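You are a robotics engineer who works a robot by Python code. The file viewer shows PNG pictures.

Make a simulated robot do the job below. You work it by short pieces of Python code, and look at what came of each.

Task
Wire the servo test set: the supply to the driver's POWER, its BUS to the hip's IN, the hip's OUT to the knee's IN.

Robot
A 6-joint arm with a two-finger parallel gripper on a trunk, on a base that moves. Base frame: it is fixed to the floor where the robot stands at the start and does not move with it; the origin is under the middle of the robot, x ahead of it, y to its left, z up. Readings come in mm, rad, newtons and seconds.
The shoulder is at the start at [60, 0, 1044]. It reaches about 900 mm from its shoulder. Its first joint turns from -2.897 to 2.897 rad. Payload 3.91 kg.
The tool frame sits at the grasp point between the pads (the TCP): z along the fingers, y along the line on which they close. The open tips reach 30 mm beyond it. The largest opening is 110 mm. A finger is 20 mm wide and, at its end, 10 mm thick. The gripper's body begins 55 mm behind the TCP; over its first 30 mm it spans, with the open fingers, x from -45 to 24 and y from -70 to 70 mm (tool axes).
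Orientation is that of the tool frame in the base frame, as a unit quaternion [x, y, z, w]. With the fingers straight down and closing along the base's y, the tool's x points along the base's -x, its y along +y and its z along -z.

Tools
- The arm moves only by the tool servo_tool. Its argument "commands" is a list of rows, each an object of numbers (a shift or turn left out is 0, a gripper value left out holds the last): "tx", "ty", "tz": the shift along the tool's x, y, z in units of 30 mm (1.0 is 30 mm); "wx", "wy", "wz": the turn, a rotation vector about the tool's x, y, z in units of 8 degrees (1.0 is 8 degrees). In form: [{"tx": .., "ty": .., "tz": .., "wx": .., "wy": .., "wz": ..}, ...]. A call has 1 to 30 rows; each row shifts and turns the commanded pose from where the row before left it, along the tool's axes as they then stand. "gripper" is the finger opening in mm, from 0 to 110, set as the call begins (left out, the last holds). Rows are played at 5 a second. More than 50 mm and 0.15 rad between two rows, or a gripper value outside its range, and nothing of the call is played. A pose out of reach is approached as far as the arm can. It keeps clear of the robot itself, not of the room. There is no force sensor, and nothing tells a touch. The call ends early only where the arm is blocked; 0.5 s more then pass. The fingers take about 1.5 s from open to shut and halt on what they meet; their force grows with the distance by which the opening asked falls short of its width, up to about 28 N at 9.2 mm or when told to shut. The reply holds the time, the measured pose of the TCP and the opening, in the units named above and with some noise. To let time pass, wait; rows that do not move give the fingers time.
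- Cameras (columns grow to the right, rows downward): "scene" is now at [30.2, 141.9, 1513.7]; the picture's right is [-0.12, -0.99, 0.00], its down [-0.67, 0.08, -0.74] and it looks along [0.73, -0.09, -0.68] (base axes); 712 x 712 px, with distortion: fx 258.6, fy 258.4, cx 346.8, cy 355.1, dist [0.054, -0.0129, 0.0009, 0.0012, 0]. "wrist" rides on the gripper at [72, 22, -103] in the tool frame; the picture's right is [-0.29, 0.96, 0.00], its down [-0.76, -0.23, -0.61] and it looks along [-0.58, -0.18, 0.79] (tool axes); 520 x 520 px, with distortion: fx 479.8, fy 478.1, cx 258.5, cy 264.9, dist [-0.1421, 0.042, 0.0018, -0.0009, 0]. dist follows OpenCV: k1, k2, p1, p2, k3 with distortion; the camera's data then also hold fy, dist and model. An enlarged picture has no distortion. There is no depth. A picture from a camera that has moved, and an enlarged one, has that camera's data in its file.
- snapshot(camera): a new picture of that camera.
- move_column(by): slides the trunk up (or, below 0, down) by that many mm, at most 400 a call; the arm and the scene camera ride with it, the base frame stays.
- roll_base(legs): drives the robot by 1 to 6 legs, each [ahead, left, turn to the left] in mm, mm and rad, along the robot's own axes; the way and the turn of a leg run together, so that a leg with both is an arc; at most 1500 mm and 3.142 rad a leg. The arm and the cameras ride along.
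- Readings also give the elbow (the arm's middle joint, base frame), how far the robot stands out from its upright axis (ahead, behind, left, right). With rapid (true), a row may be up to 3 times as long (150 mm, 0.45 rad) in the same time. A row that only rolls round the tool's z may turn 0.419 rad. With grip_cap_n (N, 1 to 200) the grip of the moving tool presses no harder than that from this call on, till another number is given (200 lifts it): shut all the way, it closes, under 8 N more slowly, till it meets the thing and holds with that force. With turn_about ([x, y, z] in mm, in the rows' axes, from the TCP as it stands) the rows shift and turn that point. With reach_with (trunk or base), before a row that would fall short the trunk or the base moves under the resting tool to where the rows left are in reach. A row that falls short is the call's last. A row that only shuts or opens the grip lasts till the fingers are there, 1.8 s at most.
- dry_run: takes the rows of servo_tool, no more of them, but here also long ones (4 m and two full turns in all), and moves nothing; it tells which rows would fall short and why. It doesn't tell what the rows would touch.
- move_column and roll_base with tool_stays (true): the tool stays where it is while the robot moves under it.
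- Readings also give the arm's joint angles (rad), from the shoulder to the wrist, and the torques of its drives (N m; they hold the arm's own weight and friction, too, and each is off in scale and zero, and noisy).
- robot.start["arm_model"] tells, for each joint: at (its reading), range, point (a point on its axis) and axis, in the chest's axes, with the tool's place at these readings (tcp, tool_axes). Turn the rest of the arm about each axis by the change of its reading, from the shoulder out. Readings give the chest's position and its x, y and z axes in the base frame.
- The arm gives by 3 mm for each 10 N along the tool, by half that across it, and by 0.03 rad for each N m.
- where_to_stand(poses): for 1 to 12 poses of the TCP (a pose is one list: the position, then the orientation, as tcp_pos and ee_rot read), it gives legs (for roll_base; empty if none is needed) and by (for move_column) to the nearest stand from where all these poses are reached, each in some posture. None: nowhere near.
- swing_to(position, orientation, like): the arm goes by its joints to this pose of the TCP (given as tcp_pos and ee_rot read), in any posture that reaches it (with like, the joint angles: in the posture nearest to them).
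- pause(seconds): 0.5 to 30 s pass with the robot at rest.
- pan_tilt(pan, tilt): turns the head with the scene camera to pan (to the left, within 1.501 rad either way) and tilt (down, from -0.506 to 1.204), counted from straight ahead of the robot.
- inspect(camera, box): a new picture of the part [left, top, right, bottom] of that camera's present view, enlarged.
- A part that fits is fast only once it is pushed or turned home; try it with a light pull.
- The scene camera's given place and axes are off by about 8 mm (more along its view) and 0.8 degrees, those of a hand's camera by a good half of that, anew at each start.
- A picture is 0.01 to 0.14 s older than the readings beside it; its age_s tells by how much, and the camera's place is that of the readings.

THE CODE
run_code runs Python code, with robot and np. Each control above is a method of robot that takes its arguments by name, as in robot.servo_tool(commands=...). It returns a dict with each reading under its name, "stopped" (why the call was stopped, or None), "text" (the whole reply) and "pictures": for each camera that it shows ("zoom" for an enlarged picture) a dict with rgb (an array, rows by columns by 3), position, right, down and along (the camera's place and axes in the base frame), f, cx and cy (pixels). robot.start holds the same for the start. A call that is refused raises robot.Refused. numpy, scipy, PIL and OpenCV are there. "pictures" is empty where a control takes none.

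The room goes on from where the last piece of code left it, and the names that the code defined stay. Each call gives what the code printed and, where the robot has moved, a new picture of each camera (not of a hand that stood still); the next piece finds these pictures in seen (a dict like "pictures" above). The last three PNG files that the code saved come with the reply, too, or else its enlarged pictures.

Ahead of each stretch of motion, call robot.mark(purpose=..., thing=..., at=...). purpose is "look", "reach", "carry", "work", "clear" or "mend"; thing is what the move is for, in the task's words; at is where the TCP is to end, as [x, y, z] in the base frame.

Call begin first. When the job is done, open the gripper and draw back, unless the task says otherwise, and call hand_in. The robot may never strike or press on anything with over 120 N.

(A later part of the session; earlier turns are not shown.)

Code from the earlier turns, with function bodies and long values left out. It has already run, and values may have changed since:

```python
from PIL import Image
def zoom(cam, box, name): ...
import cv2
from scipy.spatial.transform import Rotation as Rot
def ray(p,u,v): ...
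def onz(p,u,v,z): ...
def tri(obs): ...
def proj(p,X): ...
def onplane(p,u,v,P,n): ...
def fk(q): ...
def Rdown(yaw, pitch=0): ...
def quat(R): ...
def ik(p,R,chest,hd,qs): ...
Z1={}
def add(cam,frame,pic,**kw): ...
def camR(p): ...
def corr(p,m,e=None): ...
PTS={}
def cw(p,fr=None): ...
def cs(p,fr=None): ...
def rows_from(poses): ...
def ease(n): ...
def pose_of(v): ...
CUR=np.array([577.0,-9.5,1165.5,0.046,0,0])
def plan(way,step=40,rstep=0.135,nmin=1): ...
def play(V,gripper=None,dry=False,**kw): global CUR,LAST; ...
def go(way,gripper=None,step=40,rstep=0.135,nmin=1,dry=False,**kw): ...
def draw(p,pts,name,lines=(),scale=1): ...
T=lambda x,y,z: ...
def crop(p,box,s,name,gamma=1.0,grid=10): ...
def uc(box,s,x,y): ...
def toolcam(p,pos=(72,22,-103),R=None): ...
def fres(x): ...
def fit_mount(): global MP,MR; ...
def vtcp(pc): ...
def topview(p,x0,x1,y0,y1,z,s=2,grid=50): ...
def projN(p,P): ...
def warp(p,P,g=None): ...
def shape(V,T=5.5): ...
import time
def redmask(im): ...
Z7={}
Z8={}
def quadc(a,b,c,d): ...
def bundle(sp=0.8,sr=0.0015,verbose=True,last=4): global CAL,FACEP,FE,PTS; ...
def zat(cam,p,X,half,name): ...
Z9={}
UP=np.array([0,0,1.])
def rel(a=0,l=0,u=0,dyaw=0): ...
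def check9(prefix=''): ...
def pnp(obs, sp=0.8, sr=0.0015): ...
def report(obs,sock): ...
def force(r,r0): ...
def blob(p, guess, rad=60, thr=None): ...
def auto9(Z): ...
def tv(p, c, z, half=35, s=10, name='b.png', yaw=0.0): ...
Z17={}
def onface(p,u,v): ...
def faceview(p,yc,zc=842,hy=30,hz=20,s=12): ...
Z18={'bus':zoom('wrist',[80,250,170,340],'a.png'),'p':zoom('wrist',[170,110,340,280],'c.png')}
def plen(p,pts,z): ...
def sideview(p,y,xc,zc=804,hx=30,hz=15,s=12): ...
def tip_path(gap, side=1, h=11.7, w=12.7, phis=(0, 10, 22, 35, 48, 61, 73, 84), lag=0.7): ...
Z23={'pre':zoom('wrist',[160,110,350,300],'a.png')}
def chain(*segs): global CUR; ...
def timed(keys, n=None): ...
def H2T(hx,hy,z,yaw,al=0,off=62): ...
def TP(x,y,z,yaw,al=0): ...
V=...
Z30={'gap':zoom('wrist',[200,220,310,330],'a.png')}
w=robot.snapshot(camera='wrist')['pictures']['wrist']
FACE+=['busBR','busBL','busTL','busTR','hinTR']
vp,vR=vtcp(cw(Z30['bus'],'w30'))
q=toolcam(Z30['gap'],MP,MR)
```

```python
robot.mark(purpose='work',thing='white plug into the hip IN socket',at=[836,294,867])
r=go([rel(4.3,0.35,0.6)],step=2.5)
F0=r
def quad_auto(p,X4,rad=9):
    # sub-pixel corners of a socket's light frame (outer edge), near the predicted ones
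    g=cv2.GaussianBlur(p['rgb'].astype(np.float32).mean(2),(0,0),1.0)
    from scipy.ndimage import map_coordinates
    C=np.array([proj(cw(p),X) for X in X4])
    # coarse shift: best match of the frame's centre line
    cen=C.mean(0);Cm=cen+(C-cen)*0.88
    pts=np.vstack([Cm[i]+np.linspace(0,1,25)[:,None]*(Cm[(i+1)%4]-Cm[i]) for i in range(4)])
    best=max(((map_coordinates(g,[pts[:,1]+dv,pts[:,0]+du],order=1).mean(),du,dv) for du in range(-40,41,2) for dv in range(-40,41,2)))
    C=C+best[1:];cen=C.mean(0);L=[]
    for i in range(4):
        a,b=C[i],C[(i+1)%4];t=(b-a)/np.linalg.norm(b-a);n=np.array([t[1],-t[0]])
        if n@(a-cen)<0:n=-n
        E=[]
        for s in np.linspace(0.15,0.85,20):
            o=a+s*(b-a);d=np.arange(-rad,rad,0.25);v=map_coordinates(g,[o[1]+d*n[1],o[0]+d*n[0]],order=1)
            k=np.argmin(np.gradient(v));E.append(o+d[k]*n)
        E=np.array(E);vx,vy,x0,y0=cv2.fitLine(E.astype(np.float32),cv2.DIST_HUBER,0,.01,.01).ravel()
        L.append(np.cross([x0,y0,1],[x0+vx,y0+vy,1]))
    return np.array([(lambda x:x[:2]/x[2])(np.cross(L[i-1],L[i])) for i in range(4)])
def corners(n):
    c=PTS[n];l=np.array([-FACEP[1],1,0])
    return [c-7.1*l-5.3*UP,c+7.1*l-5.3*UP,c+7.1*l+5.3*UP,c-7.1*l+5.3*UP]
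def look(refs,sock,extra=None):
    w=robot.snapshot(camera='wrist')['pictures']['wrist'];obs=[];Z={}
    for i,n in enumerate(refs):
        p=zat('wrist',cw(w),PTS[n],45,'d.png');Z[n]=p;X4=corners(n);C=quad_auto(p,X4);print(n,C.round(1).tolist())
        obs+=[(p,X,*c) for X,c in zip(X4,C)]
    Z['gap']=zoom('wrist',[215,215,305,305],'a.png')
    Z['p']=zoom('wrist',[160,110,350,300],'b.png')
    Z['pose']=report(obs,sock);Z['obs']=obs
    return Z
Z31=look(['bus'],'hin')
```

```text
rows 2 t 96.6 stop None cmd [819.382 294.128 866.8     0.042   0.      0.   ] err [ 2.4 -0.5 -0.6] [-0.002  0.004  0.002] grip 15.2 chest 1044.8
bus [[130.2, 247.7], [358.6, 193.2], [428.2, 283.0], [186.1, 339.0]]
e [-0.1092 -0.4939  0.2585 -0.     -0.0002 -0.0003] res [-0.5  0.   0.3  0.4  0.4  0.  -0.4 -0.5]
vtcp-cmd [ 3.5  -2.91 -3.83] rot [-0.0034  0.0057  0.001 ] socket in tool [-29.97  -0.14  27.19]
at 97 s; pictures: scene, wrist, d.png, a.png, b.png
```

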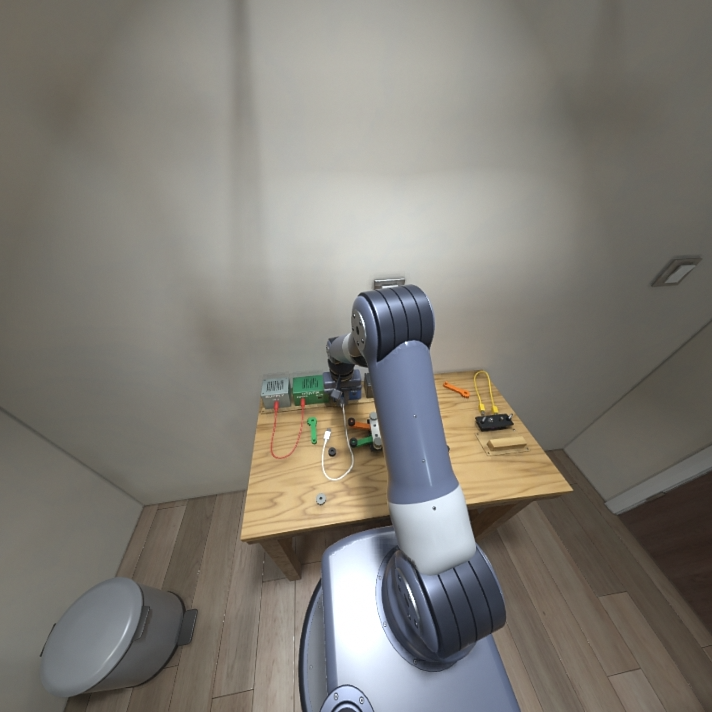

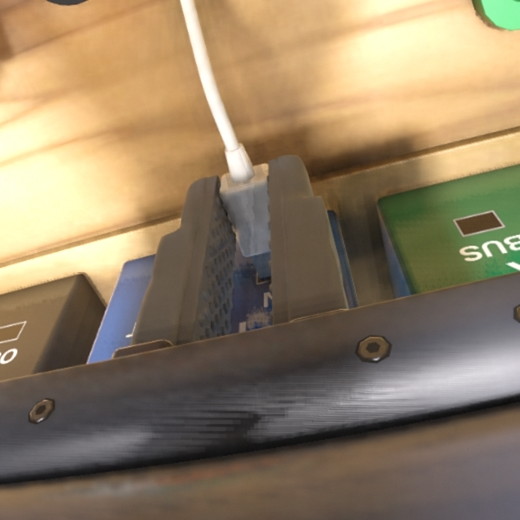

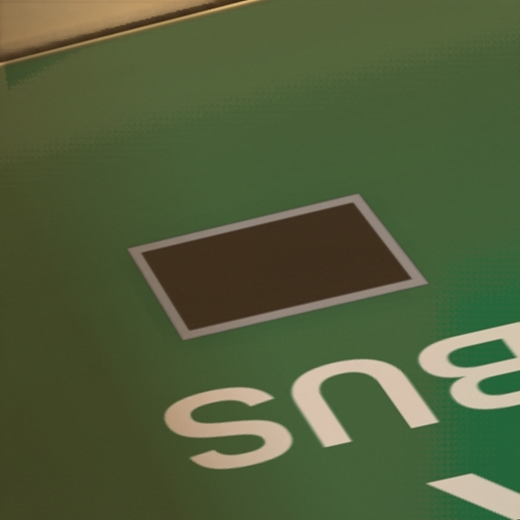

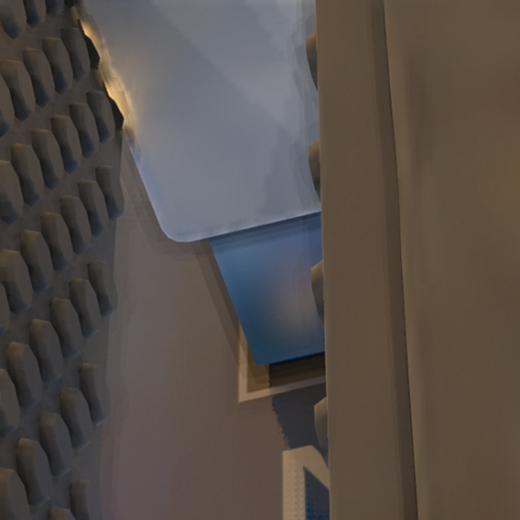

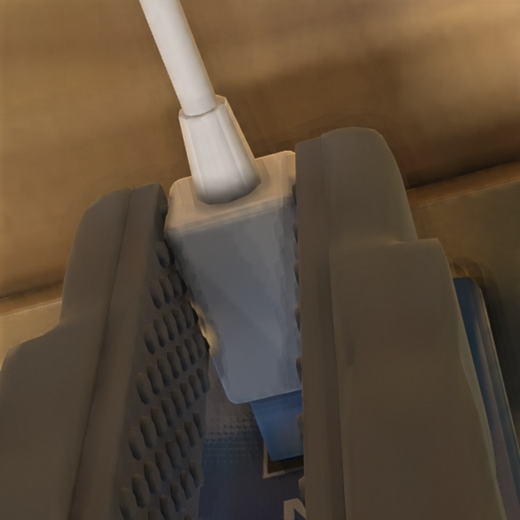

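```python
q=toolcam(Z31['gap'],MP,MR)
for x in (-29.5,-30,-30.5):
    print(x,onplane(q,239,402,np.array([x,0,0.]),np.array([1.,0,0])).round(2),onplane(q,247,392,np.array([x,0,0.]),np.array([1.,0,0])).round(2))
for z in (21.5,22.4,23.3): print('shell top',z,onz(q,211,240,z).round(2),onz(q,256,365,z).round(2))
report(Z31['obs']+[(Z31['gap'],'hinTR',239,402)],'hinTR');
# shell width and centring, from the picture taken before the grip
q=toolcam(Z23['pre'],MP,MR)
for n,uv in dict(a=(248,402),b=(268,460),c=(331,381),d=(355,441)).items(): print(n,onz(q,*uv,22.4).round(2))
for n,uv in dict(a=(161,240),b=(222,396),c=(293,205),d=(344,368)).items(): print(n,onz(q,*uv,20.3).round(2))
```

```text
-29.5 [-29.5   -7.57  21.45] [-29.5   -7.07  22.21]
-30 [-30.    -7.72  22.07] [-30.    -7.22  22.84]
-30.5 [-30.5   -7.88  22.7 ] [-30.5   -7.37  23.47]
shell top 21.5 [-17.5   -5.59  21.5 ] [-27.09  -5.78  21.5 ]
shell top 22.4 [-18.13  -5.8   22.4 ] [-27.79  -5.99  22.4 ]
shell top 23.3 [-18.76  -6.01  23.3 ] [-28.5  -6.2  23.3]
e [ 0.3487 -0.2999 -0.3051 -0.     -0.0001  0.    ] res [-1.1 -0.1  0.5  0.2  0.9  0.1 -0.8 -0.2  0.4  0. ]
vtcp-cmd [ 3.95 -2.69 -4.4 ] rot [-0.0035  0.0058  0.0014] socket in tool [-29.48  -7.53  21.4 ]
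a [-17.94  -6.09  22.4 ]
b [-27.53  -6.39  22.4 ]
c [-17.82   4.62  22.4 ]
d [-27.74   5.09  22.4 ]
a [ 7.75 -8.18 20.3 ]
b [-14.69  -8.35  20.3 ]
c [ 7.68  7.12 20.3 ]
d [-14.95   6.92  20.3 ]
at 97 s; pictures: none, as the robot has not moved
```

```python
r=go([rel(1,-0.25,-0.1),rel(6,-0.25,-0.1)],step=2.5);print(force(r,F0))
Z32=look(['bus'],'hin')
```

```text
rows 4 t 97.6 stop None cmd [825.387 294.127 866.7     0.042   0.      0.   ] err [-0.1 -0.3 -1.2] [-0.002  0.006  0.002] grip 15.2 chest 1044.9
[ 3.4  0.7 -1.6]
bus [[127.4, 259.9], [360.2, 203.7], [431.3, 291.1], [184.3, 349.3]]
e [-0.4579  0.1109  0.0448  0.0004  0.0002 -0.0001] res [-0.1 -0.3  0.3  0.2  0.2  0.5 -0.4 -0.4]
vtcp-cmd [ 2.18 -2.53 -4.36] rot [-0.0047  0.0063  0.0011] socket in tool [-25.28  -0.28  26.57]
at 98 s; pictures: scene, wrist, d.png, a.png, b.png
```

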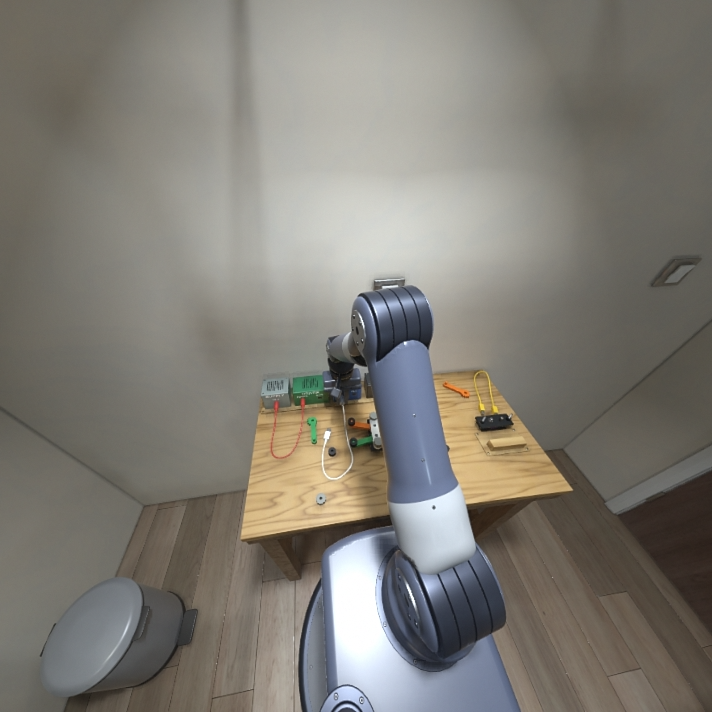

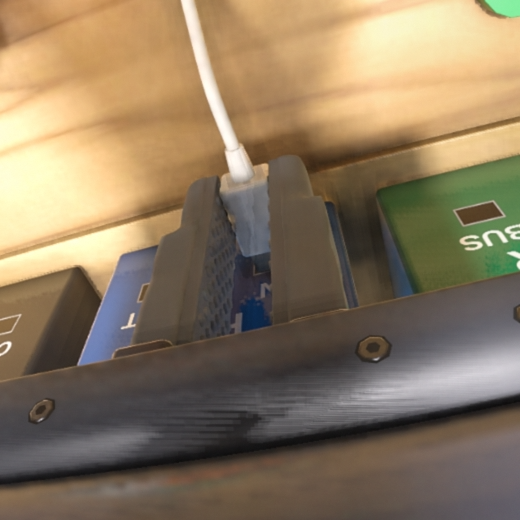

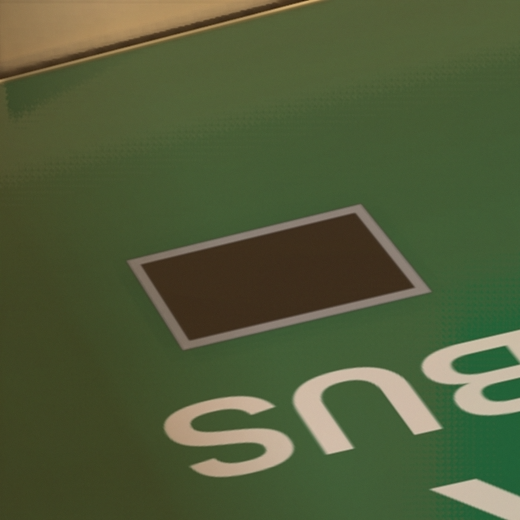

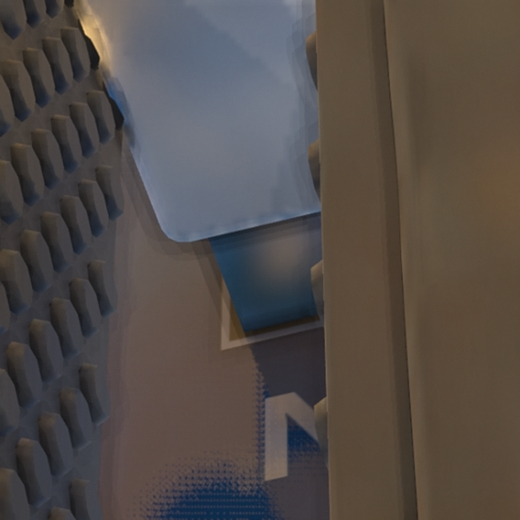

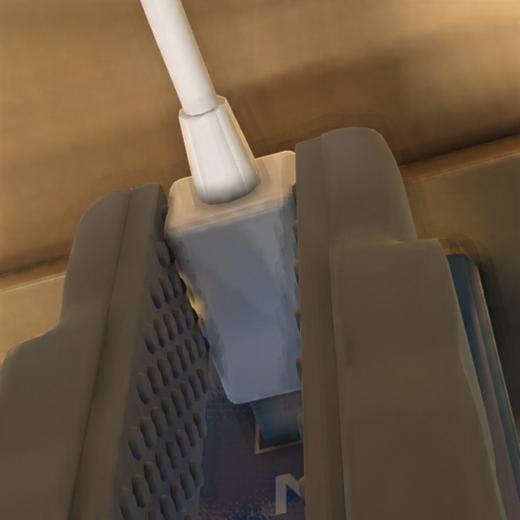

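```python
r=go([rel(15)],step=4);print(force(r,F0))
Z33=look(['bus'],'hin')
```

```text
rows 5 t 98.9 stop None cmd [840.374 294.75  866.7     0.042   0.      0.   ] err [-4.9 -1.3  0.8] [-0.002  0.02   0.004] grip 15.2 chest 1043.4
[17.4  0.  -2.5]
bus [[120.1, 275.6], [359.4, 216.1], [433.8, 296.4], [179.0, 358.0]]
e [-0.6905  0.9087 -0.2377  0.001   0.0005  0.0001] res [ 0.4 -0.6  0.6  0.1 -0.4  0.5 -0.5 -0.2]
vtcp-cmd [-3.39 -2.74 -4.57] rot [-0.0055  0.022   0.0026] socket in tool [-16.27  -0.31  26.17]
at 99 s; pictures: scene, wrist, d.png, a.png, b.png
```

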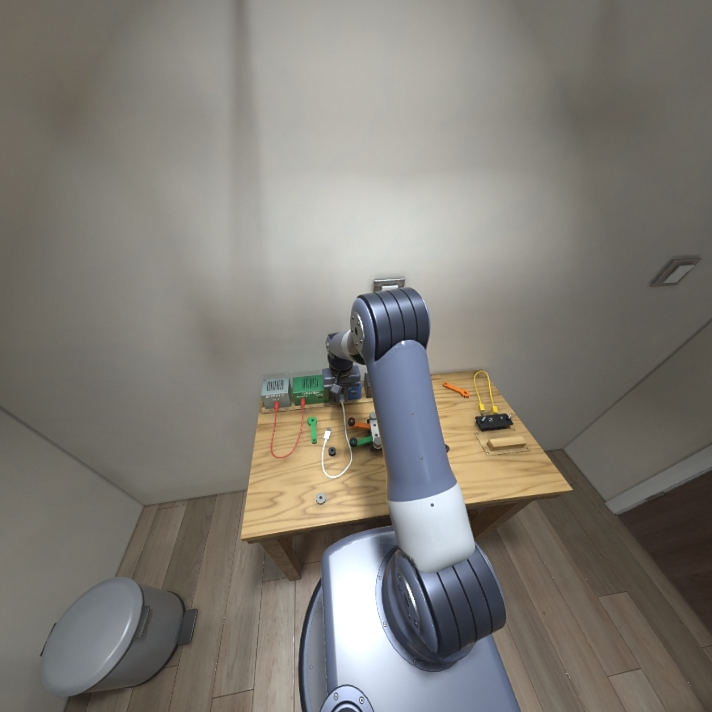

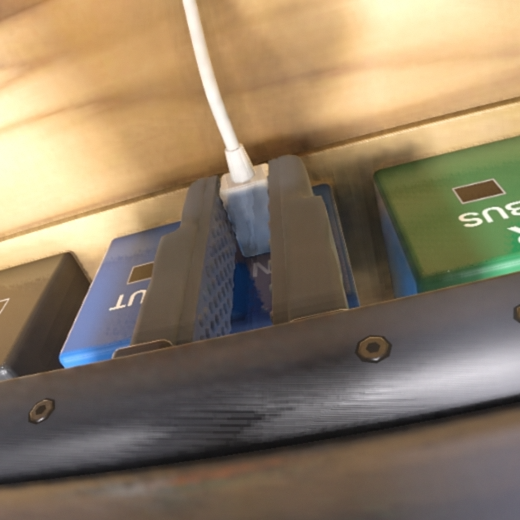

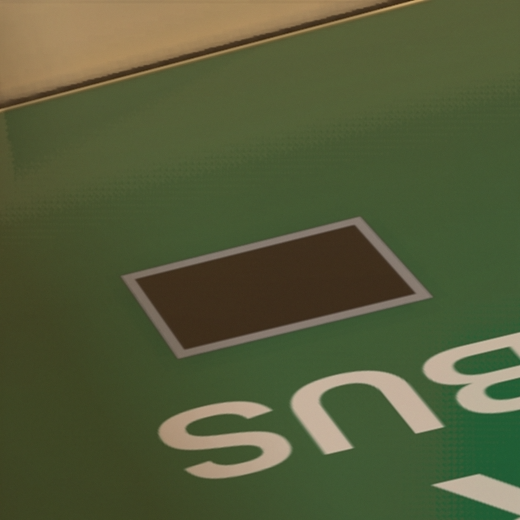

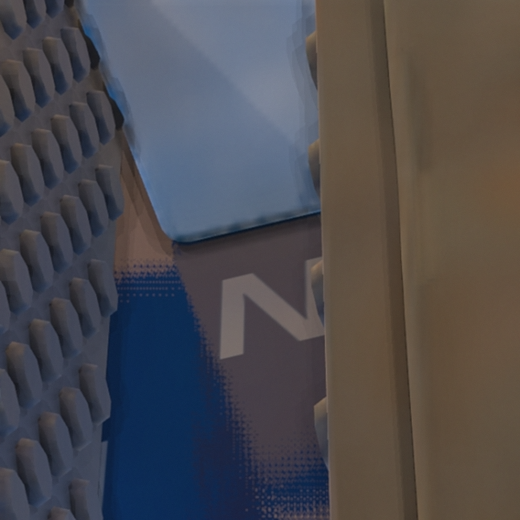

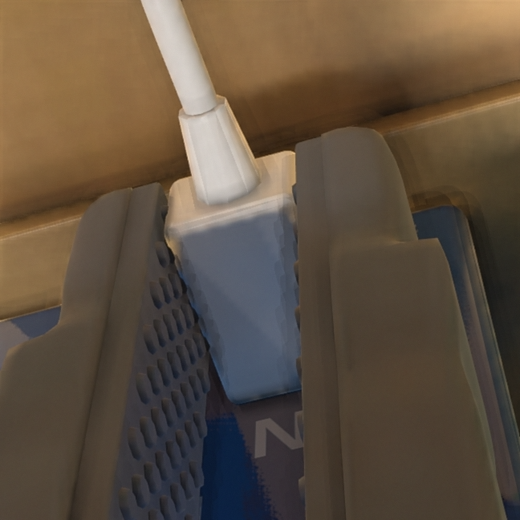

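```python
r=go([rel(2.5)],step=3);print(force(r,F0))
Z34=look(['bus'],'hin')
r=go([rel(-11.7)],step=4);print(force(r,F0))
Z35=look(['bus'],'hin')
Z35['B']=zoom('scene',[305,415,349,459],'d.png')
tv(cs(Z35['B']),(730,345),809,half=40,s=9,name='b.png');
```

```text
rows 1 t 99.3 stop None cmd [842.872 294.853 866.7     0.042   0.      0.   ] err [-7.2 -1.4  0.9] [-0.005  0.024 -0.   ] grip 15.2 chest 1043.4
[22.2  1.  -3.4]
bus [[120.3, 258.6], [360.5, 199.1], [433.1, 278.8], [178.7, 340.5]]
e [-0.0665  0.3128  0.2021  0.0002 -0.      0.    ] res [ 0.1 -0.1 -0.4  0.1  0.4  0.1 -0.2 -0.1]
vtcp-cmd [-5.81 -2.82 -4.51] rot [-0.0049  0.0285  0.0005] socket in tool [-16.37  -0.32  26.13]
rows 4 t 100.4 stop None cmd [831.182 294.368 866.7     0.042   0.      0.   ] err [ 3.8 -1.1  0.3] [-0.002 -0.     0.004] grip 15.2 chest 1043.3
[-2.8  0.2 -0.1]
bus [[124.2, 257.4], [360.2, 198.3], [433.5, 281.8], [182.6, 342.9]]
e [-0.3515 -0.4218  0.0478  0.     -0.     -0.0002] res [-0.3  0.2  0.5  0.4  0.2 -0.1 -0.5 -0.5]
vtcp-cmd [ 4.17 -3.13 -3.6 ] rot [-0.0014  0.002   0.0013] socket in tool [-17.41   0.33  27.46]
at 100 s; pictures: scene, wrist, a.png, d.png, b.png
```

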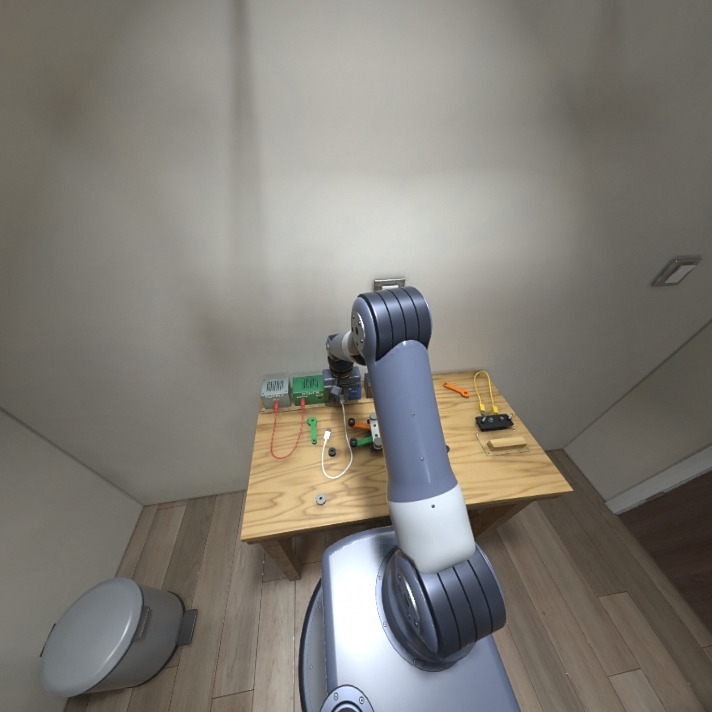

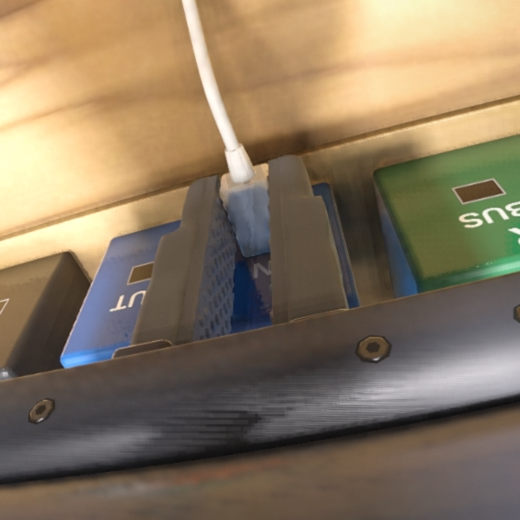

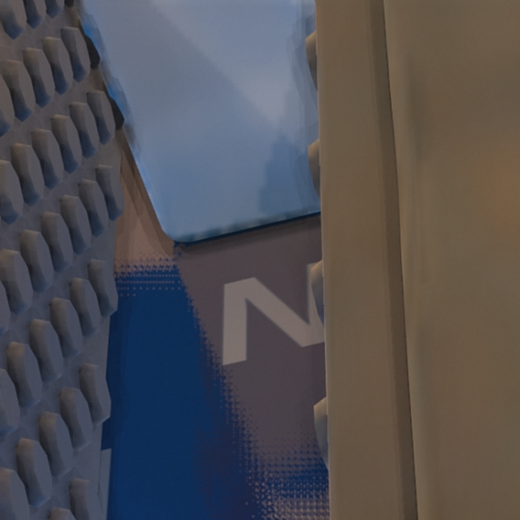

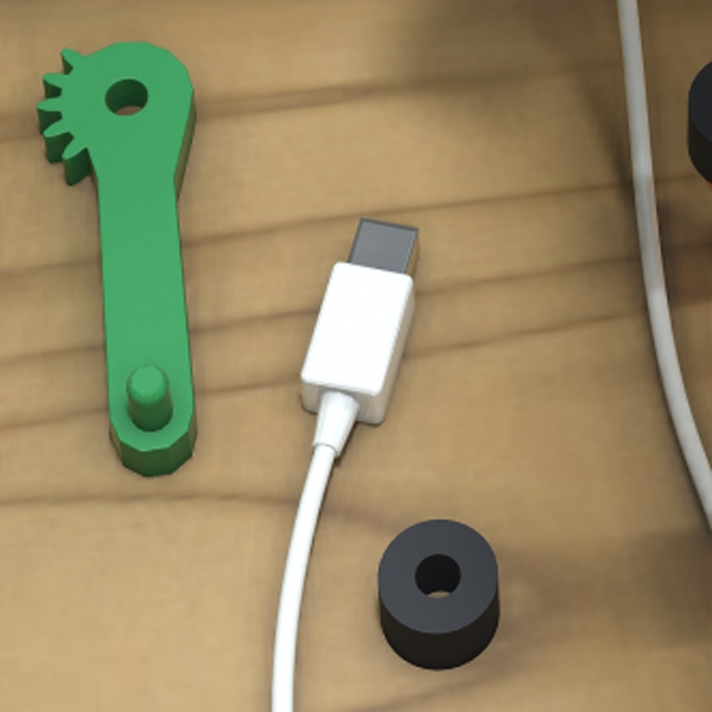

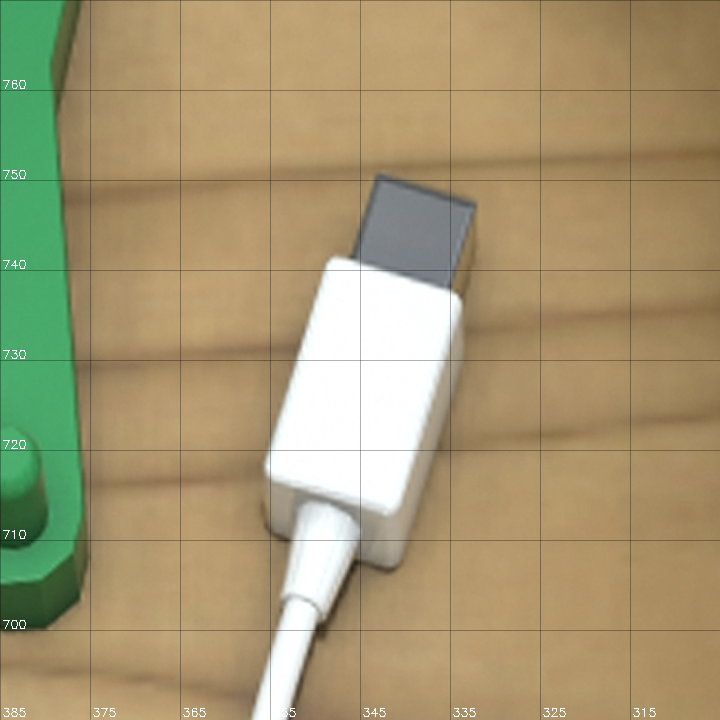

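```python
robot.mark(purpose='clear',thing='white plug in the hip',at=[820,298,895])
r=robot.servo_tool(commands=[{}],gripper=26)
robot.mark(purpose='reach',thing='white bus lead, second plug',at=[722,347,833])
r=go([[826,296,888,0.03],[785,322,900,-0.1],[730,346,880,-0.28],[721,348.3,850,-0.30]],step=28)
Z36={'pre':zoom('wrist',[150,90,340,280],'a.png')}
q=cw(Z36['pre']);vp,vR=vtcp(q);print(vp,vp-CUR[:3])
def tvtool(p,z,name='b.png',cx=-5,half=30,s=12):
    # view in the tool frame on the plane z: up is where the plug points (-x), left is +y
    q=toolcam(p,MP,MR);n=int(2*half*s);a=np.arange(n)/s-half
    X,Y=np.meshgrid(cx+a,-a,indexing='ij');im=warp(q,np.stack([X,Y,np.full_like(X,z)],-1))
    for i in range(n):
        if abs((cx+a[i])/5-round((cx+a[i])/5))<1e-6: im[i]=im[i]*0.75;cv2.putText(im,'%d'%round(cx+a[i]),(2,i-2),0,0.4,(255,255,0))
        if abs(a[i]/5-round(a[i]/5))<1e-6: im[:,i]=im[:,i]*0.75;cv2.putText(im,'%d'%round(-a[i]),(i+2,n-4),0,0.4,(255,255,0))
    Image.fromarray(im).save(name)
tvtool(Z36['pre'],CUR[2]-4.4-808.9)
```

```text
rows 9 t 103.2 stop None cmd [721.  348.3 850.   -0.3   0.    0. ] err [ 2.5  0.  -0.1] [-0.006  0.001  0.001] grip 26.0 chest 1044.1
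[723.5601 346.7831 846.0819] [ 2.5601 -1.5169 -3.9181]
at 103 s; pictures: scene, wrist, a.png, b.png
```

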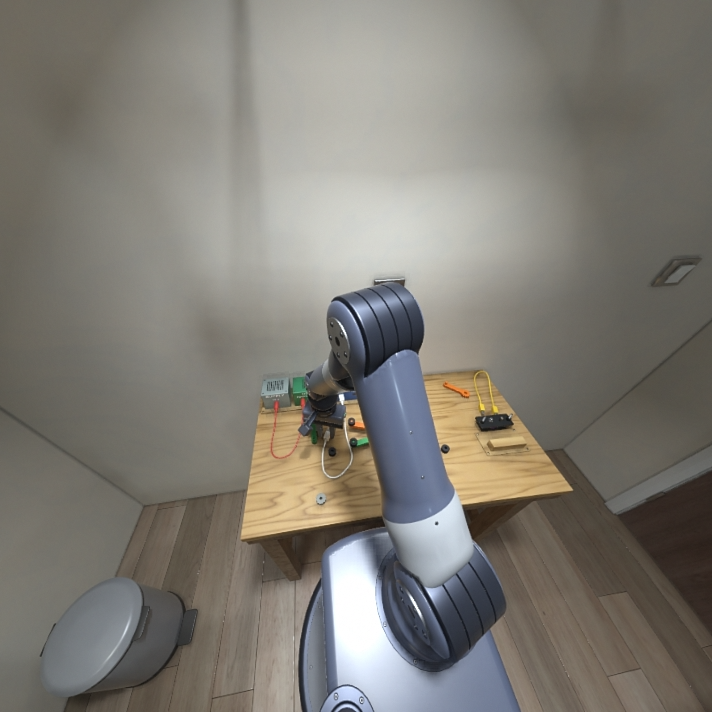

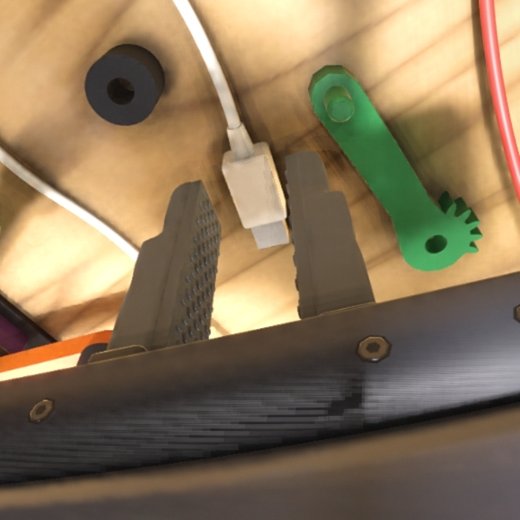

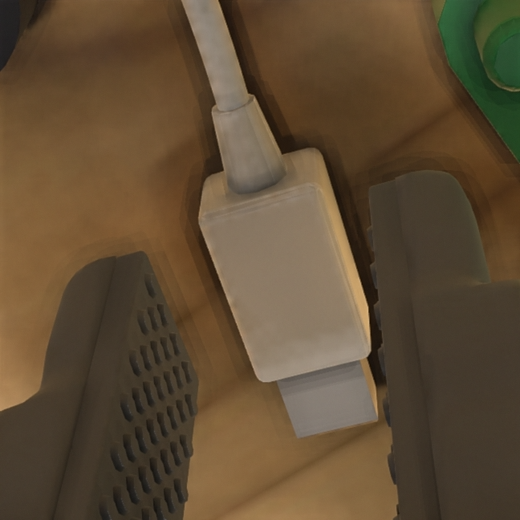

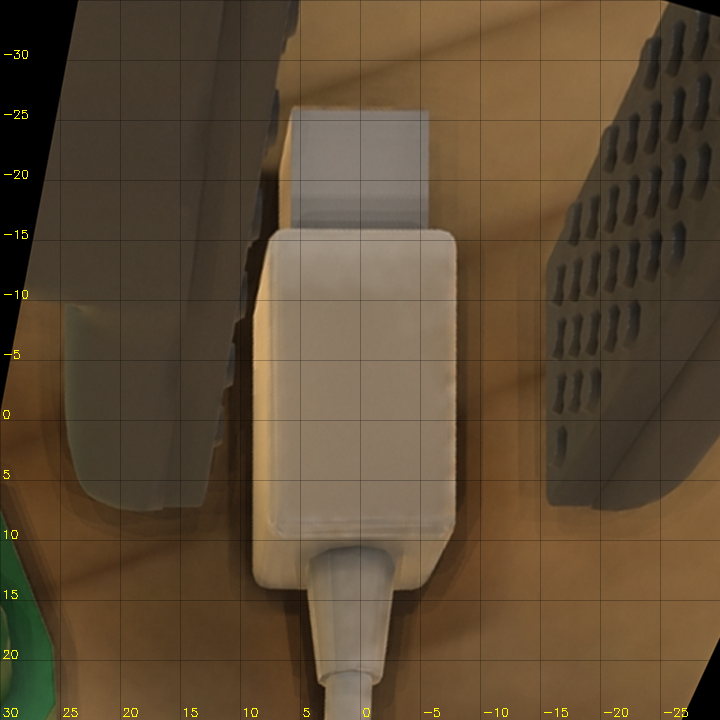

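```python
r=go([[721.1,348.1,833.2,-0.30]],step=9)
r=robot.servo_tool(commands=[{}],gripper=0);print(r['gripper_width'])
Z37={'p':zoom('wrist',[160,110,350,300],'c.png')}
robot.mark(purpose='carry',thing='second white plug to the driver BUS socket',at=[816,364,866])
r=go([[728,348,856,-0.26],[775,358,870,-0.05],[800,363.8,867.2,0.042],[814,364.4,866.5,0.042]],step=18,rstep=0.08)
F0=r
w=robot.snapshot(camera='wrist')['pictures']['wrist']
Z38={'gap':zoom('wrist',[215,225,305,315],'a.png'),'p':zoom('wrist',[160,110,350,300],'b.png')}
Image.fromarray(np.hstack([Z37['p']['rgb'],((Z38['p']['rgb'].astype(int)+Z30['p']['rgb'])//2).astype(np.uint8)])).save('b.png')
Z38['hin']=zat('wrist',cw(w),PTS['hin'],60,'c.png')
```

```text
rows 2 t 104.0 stop None cmd [721.1 348.1 833.2  -0.3   0.    0. ] err [ 2.   0.6 -0.2] [-0.004  0.001  0.001] grip 26.0 chest 1044.1
14.8
rows 9 t 106.9 stop None cmd [814.    364.4   866.5     0.042   0.      0.   ] err [ 2.5 -0.7 -0.1] [ 0.002  0.    -0.004] grip 14.8 chest 1044.1
at 107 s; pictures: scene, wrist, a.png, b.png, c.png
```

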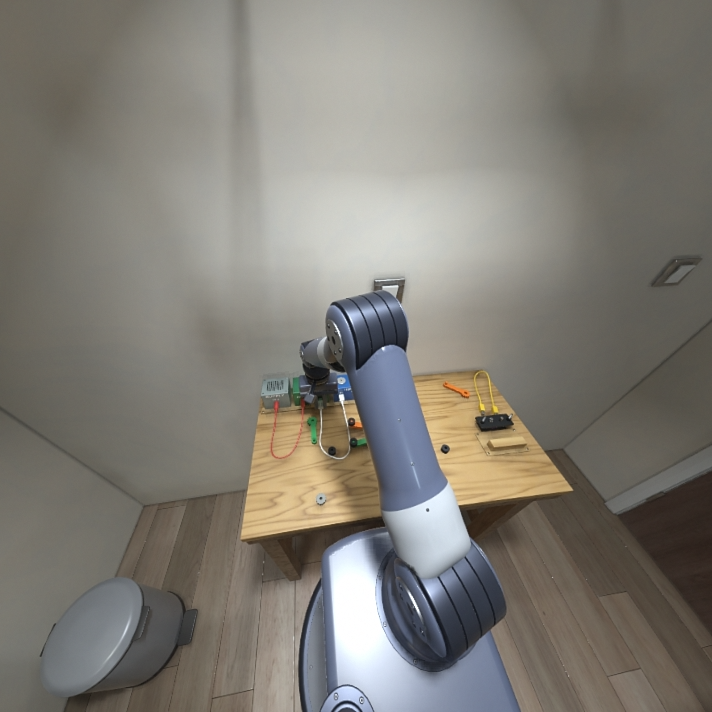

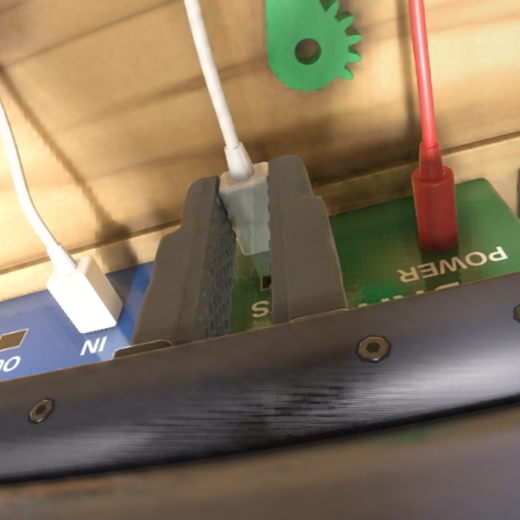

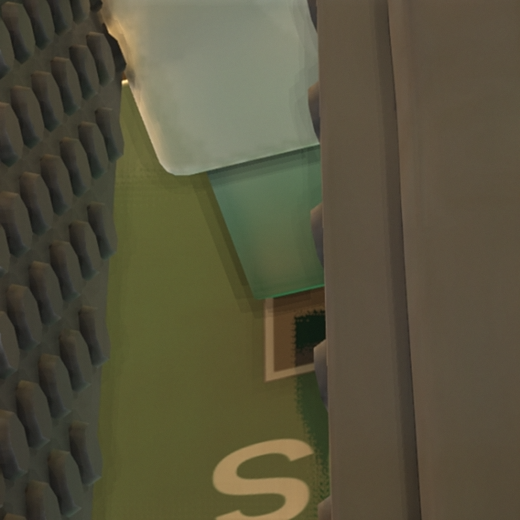

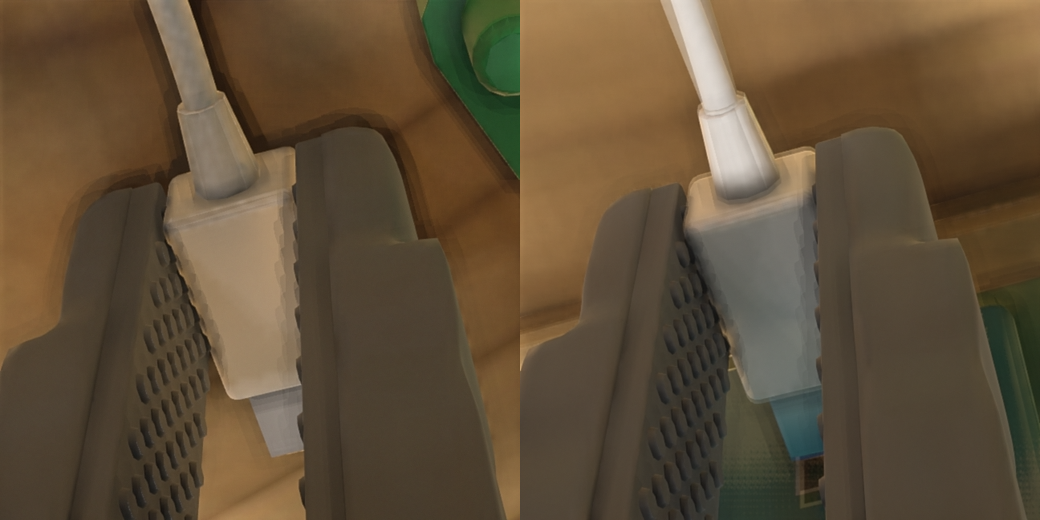

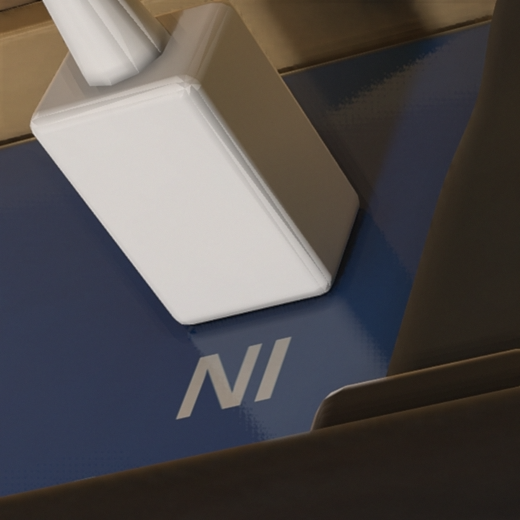

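```python
Z38['P']=zoom('wrist',[430,215,520,305],'a.png')
Z38['ho']=zoom('wrist',[0,300,90,390],'b.png')
q9=cw(Z9['pow'],'w9');Pb=onface(q9,437,310);Pt=onface(q9,415,380)
print(proj(cw(Z38['P']),Pb),proj(cw(Z38['P']),Pt),[proj(cw(Z38['ho']),X) for X in corners('hout')])
```

```text
[411.4496 173.133 ] [463.6075 236.7086] [array([  8.75  , 197.2632]), array([167.7477, 159.0878]), array([110.8556, 262.5293]), array([-54.5715, 301.0376])]
at 107 s; pictures: a.png, b.png
```

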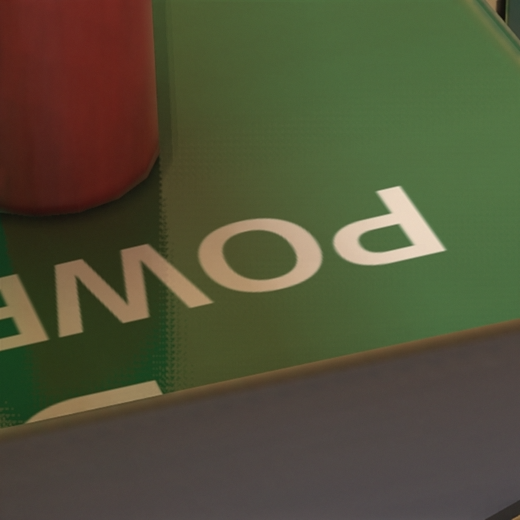

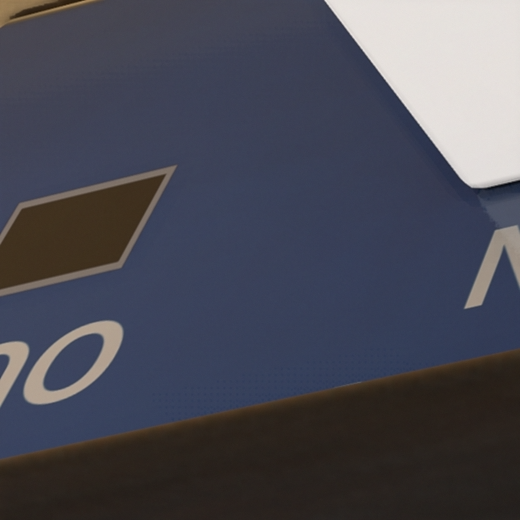

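```python
hc=corners('hout')
vp,vR=report([(Z38['P'],Pb,399,185),(Z38['P'],Pt,446,250),(Z38['gap'],'busTR',265,381),(Z38['ho'],hc[0],20,203),(Z38['ho'],hc[1],177,165),(Z38['ho'],hc[2],122,267)],'bus')
print(vR.T@(PTS['busTR']-vp))
q=toolcam(Z38['gap'],MP,MR)
print(onz(q,208,173,22.4),onz(q,254,299,22.4))
```

```text
e [-1.3982  0.4342  0.8502 -0.0002  0.0002 -0.    ] res [-1.7  0.6  1.8 -0.9 -0.1  0.5 -0.2 -0.5  0.5 -0.2 -0.4  0.5]
vtcp-cmd [ 2.92 -2.89 -4.47] rot [ 0.0026 -0.0008 -0.0028] socket in tool [-32.82   0.14  26.86]
[-32.8292  -6.9242  21.5097]
[-17.4444  -5.7576  22.4   ] [-27.1522  -5.9086  22.4   ]
at 107 s; pictures: none, as the robot has not moved
```

```python
robot.mark(purpose='work',thing='white plug into the driver BUS socket',at=[834,365,866])
r=go([rel(2.5,0.35,-0.25),rel(9.5,0.35,-0.25)],step=2.8);f=force(r,F0);print(f)
Z39={'gap':zoom('wrist',[215,215,305,305],'a.png')}
if f[0]<6.5:
    r=go([rel(16)],step=4);print(force(r,F0))
    Z39['gap2']=zoom('wrist',[215,215,305,305],'b.png');Z39['P']=zoom('wrist',[430,170,520,260],'c.png')
```

```text
rows 5 t 108.2 stop None cmd [823.477 365.144 866.25    0.042   0.      0.   ] err [ 2.1 -0.3  0.4] [ 0.002  0.002 -0.004] grip 14.8 chest 1044.1
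[ 2.8  0.5 -1.1]
rows 6 t 109.6 stop None cmd [839.464 365.808 866.25    0.042   0.      0.   ] err [-7.5 -1.1  1. ] [-0.002  0.022 -0.   ] grip 14.8 chest 1043.7
[22.5  1.1 -5.7]
at 110 s; pictures: scene, wrist, a.png, b.png, c.png
```

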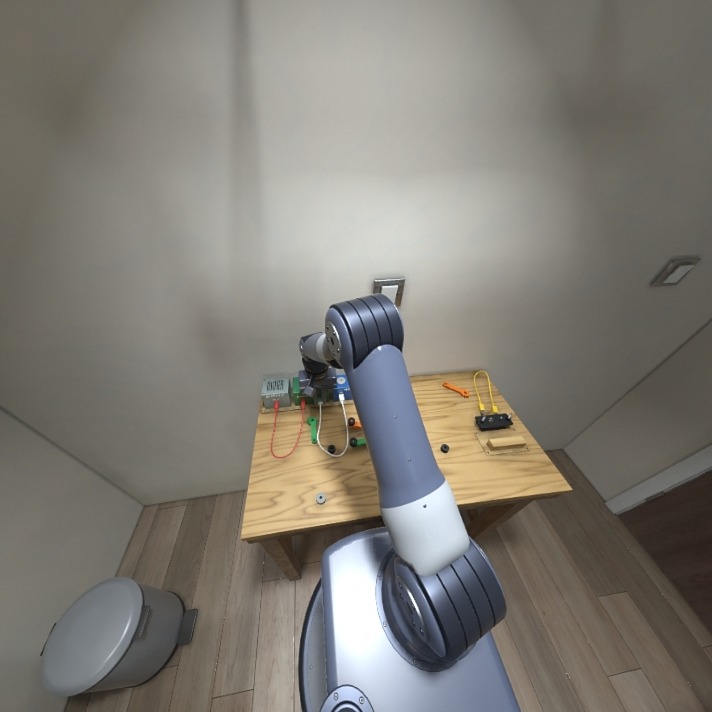

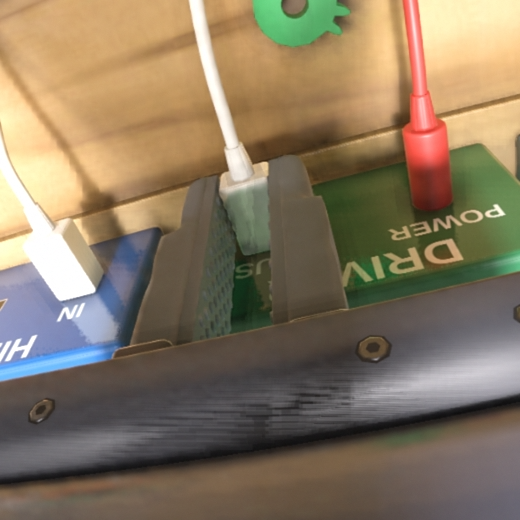

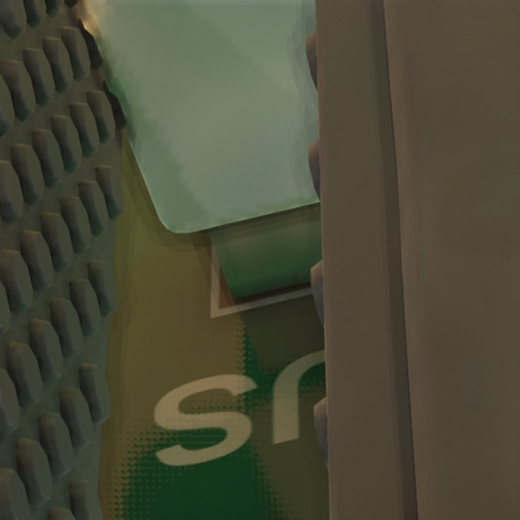

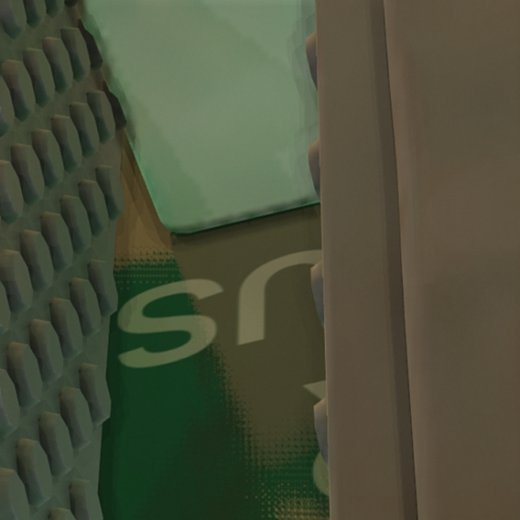

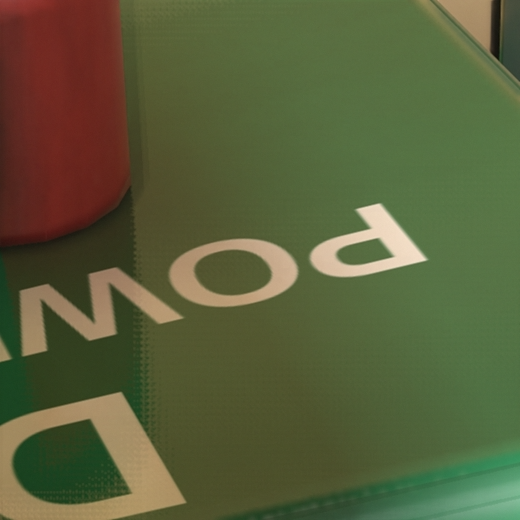

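```python
r=go([rel(-11.6,0,0.3)],step=4);print(force(r,F0))
Z40={'gap':zoom('wrist',[215,215,305,305],'c.png')}
Z40['y']=zoom('scene',[466,388,516,438],'a.png')
qs=cs(Z40['y']);qw=cw(Z1['ye'],'w1');qp=cw(Z1['plate'],'w1');q1=cs(Z1['splate'],'s1')
print('bolt',tri([(qp,415,399),(q1,404,63)]),'plate back-left corner',tri([(qp,473,400),(q1,320,65)]))
Image.fromarray(np.hstack([tv(qs,(780,-185),811,half=45,s=6,name=None),tv(qw,(780,-185),811,half=45,s=6,name=None)])).save('b.png')
```

```text
rows 4 t 110.6 stop None cmd [827.874 365.326 866.55    0.042   0.      0.   ] err [ 2.2  0.8 -0.4] [ 0.004 -0.002 -0.002] grip 14.8 chest 1043.2
[-2.7  0.1  0.5]
bolt (array([ 722.2785, -130.5193,  853.4412]), [0.34, 0.34]) plate back-left corner (array([ 743.3861, -121.4954,  822.7996]), [0.15, 0.15])
at 111 s; pictures: scene, wrist, c.png, a.png, b.png
```

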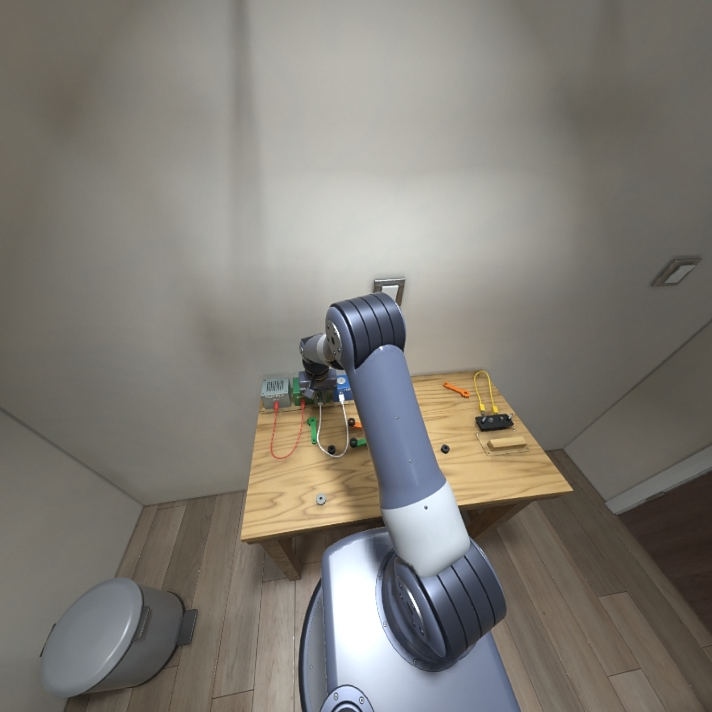

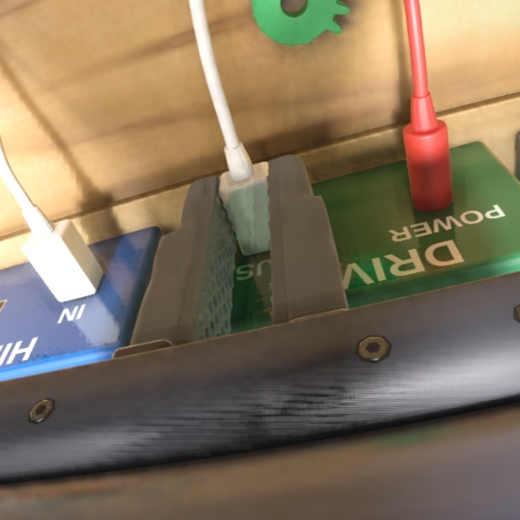

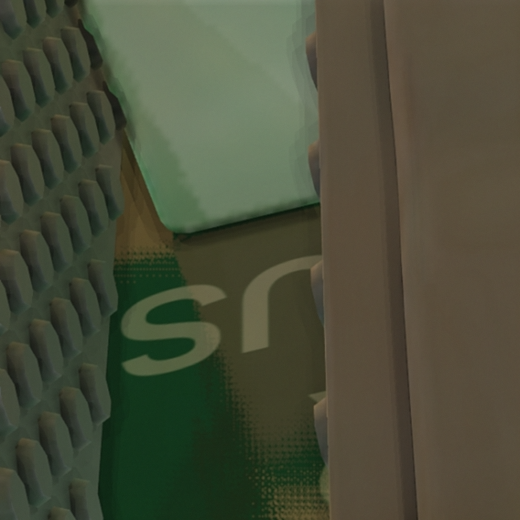

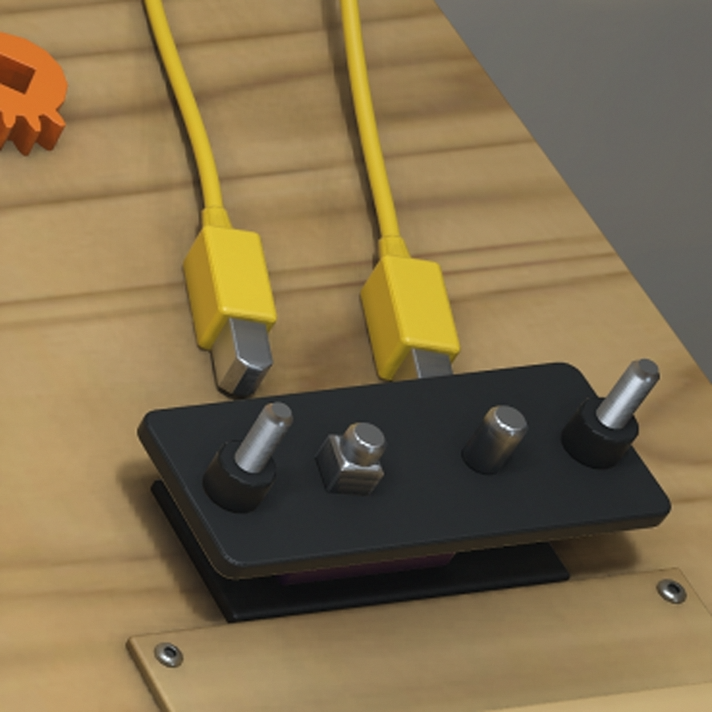

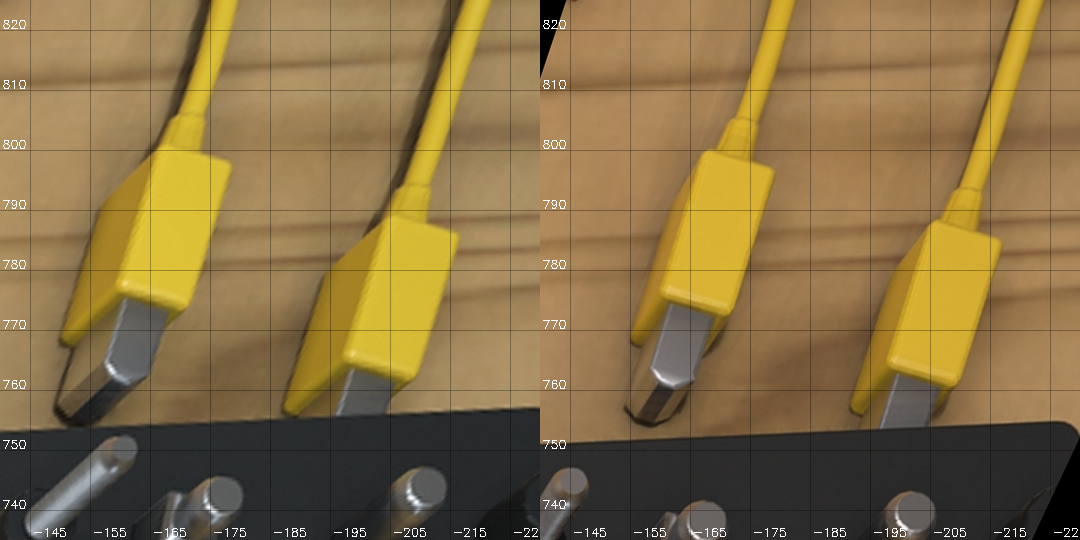

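```python
robot.mark(purpose='clear',thing='white plug in the driver',at=[818,360,910])
r=robot.servo_tool(commands=[{}],gripper=30)
robot.mark(purpose='reach',thing='yellow bus lead, first plug',at=[789,-170,842])
V=plan([[820,363,905,0.0],[795,310,950,-0.45],[780,70,965,-1.85],[787,-135,925,-3.1],[789,-168,885,-3.38],[789.3,-169.3,860,-3.419],[789.3,-169.3,842,-3.419]],step=30,rstep=0.148)
print(len(V),play(V,dry=True))
r=play(V)
Z41={'pre':zoom('wrist',[150,90,340,280],'a.png')}
q=cw(Z41['pre']);vp,vR=vtcp(q);print(vp,vp-CUR[:3])
tvtool(Z41['pre'],CUR[2]-4.4-811.3)
```

```text
29 every row is in reach
rows 29 t 117.5 stop None cmd [ 789.3   -169.3    842.      -3.419    0.       0.   ] err [ 1.  -1.6 -1.8] [ 0.003  0.006 -0.006] grip 29.9 chest 1044.3
[ 789.0605 -171.2399  837.2104] [-0.2395 -1.9399 -4.7896]
at 117 s; pictures: scene, wrist, a.png, b.png
```

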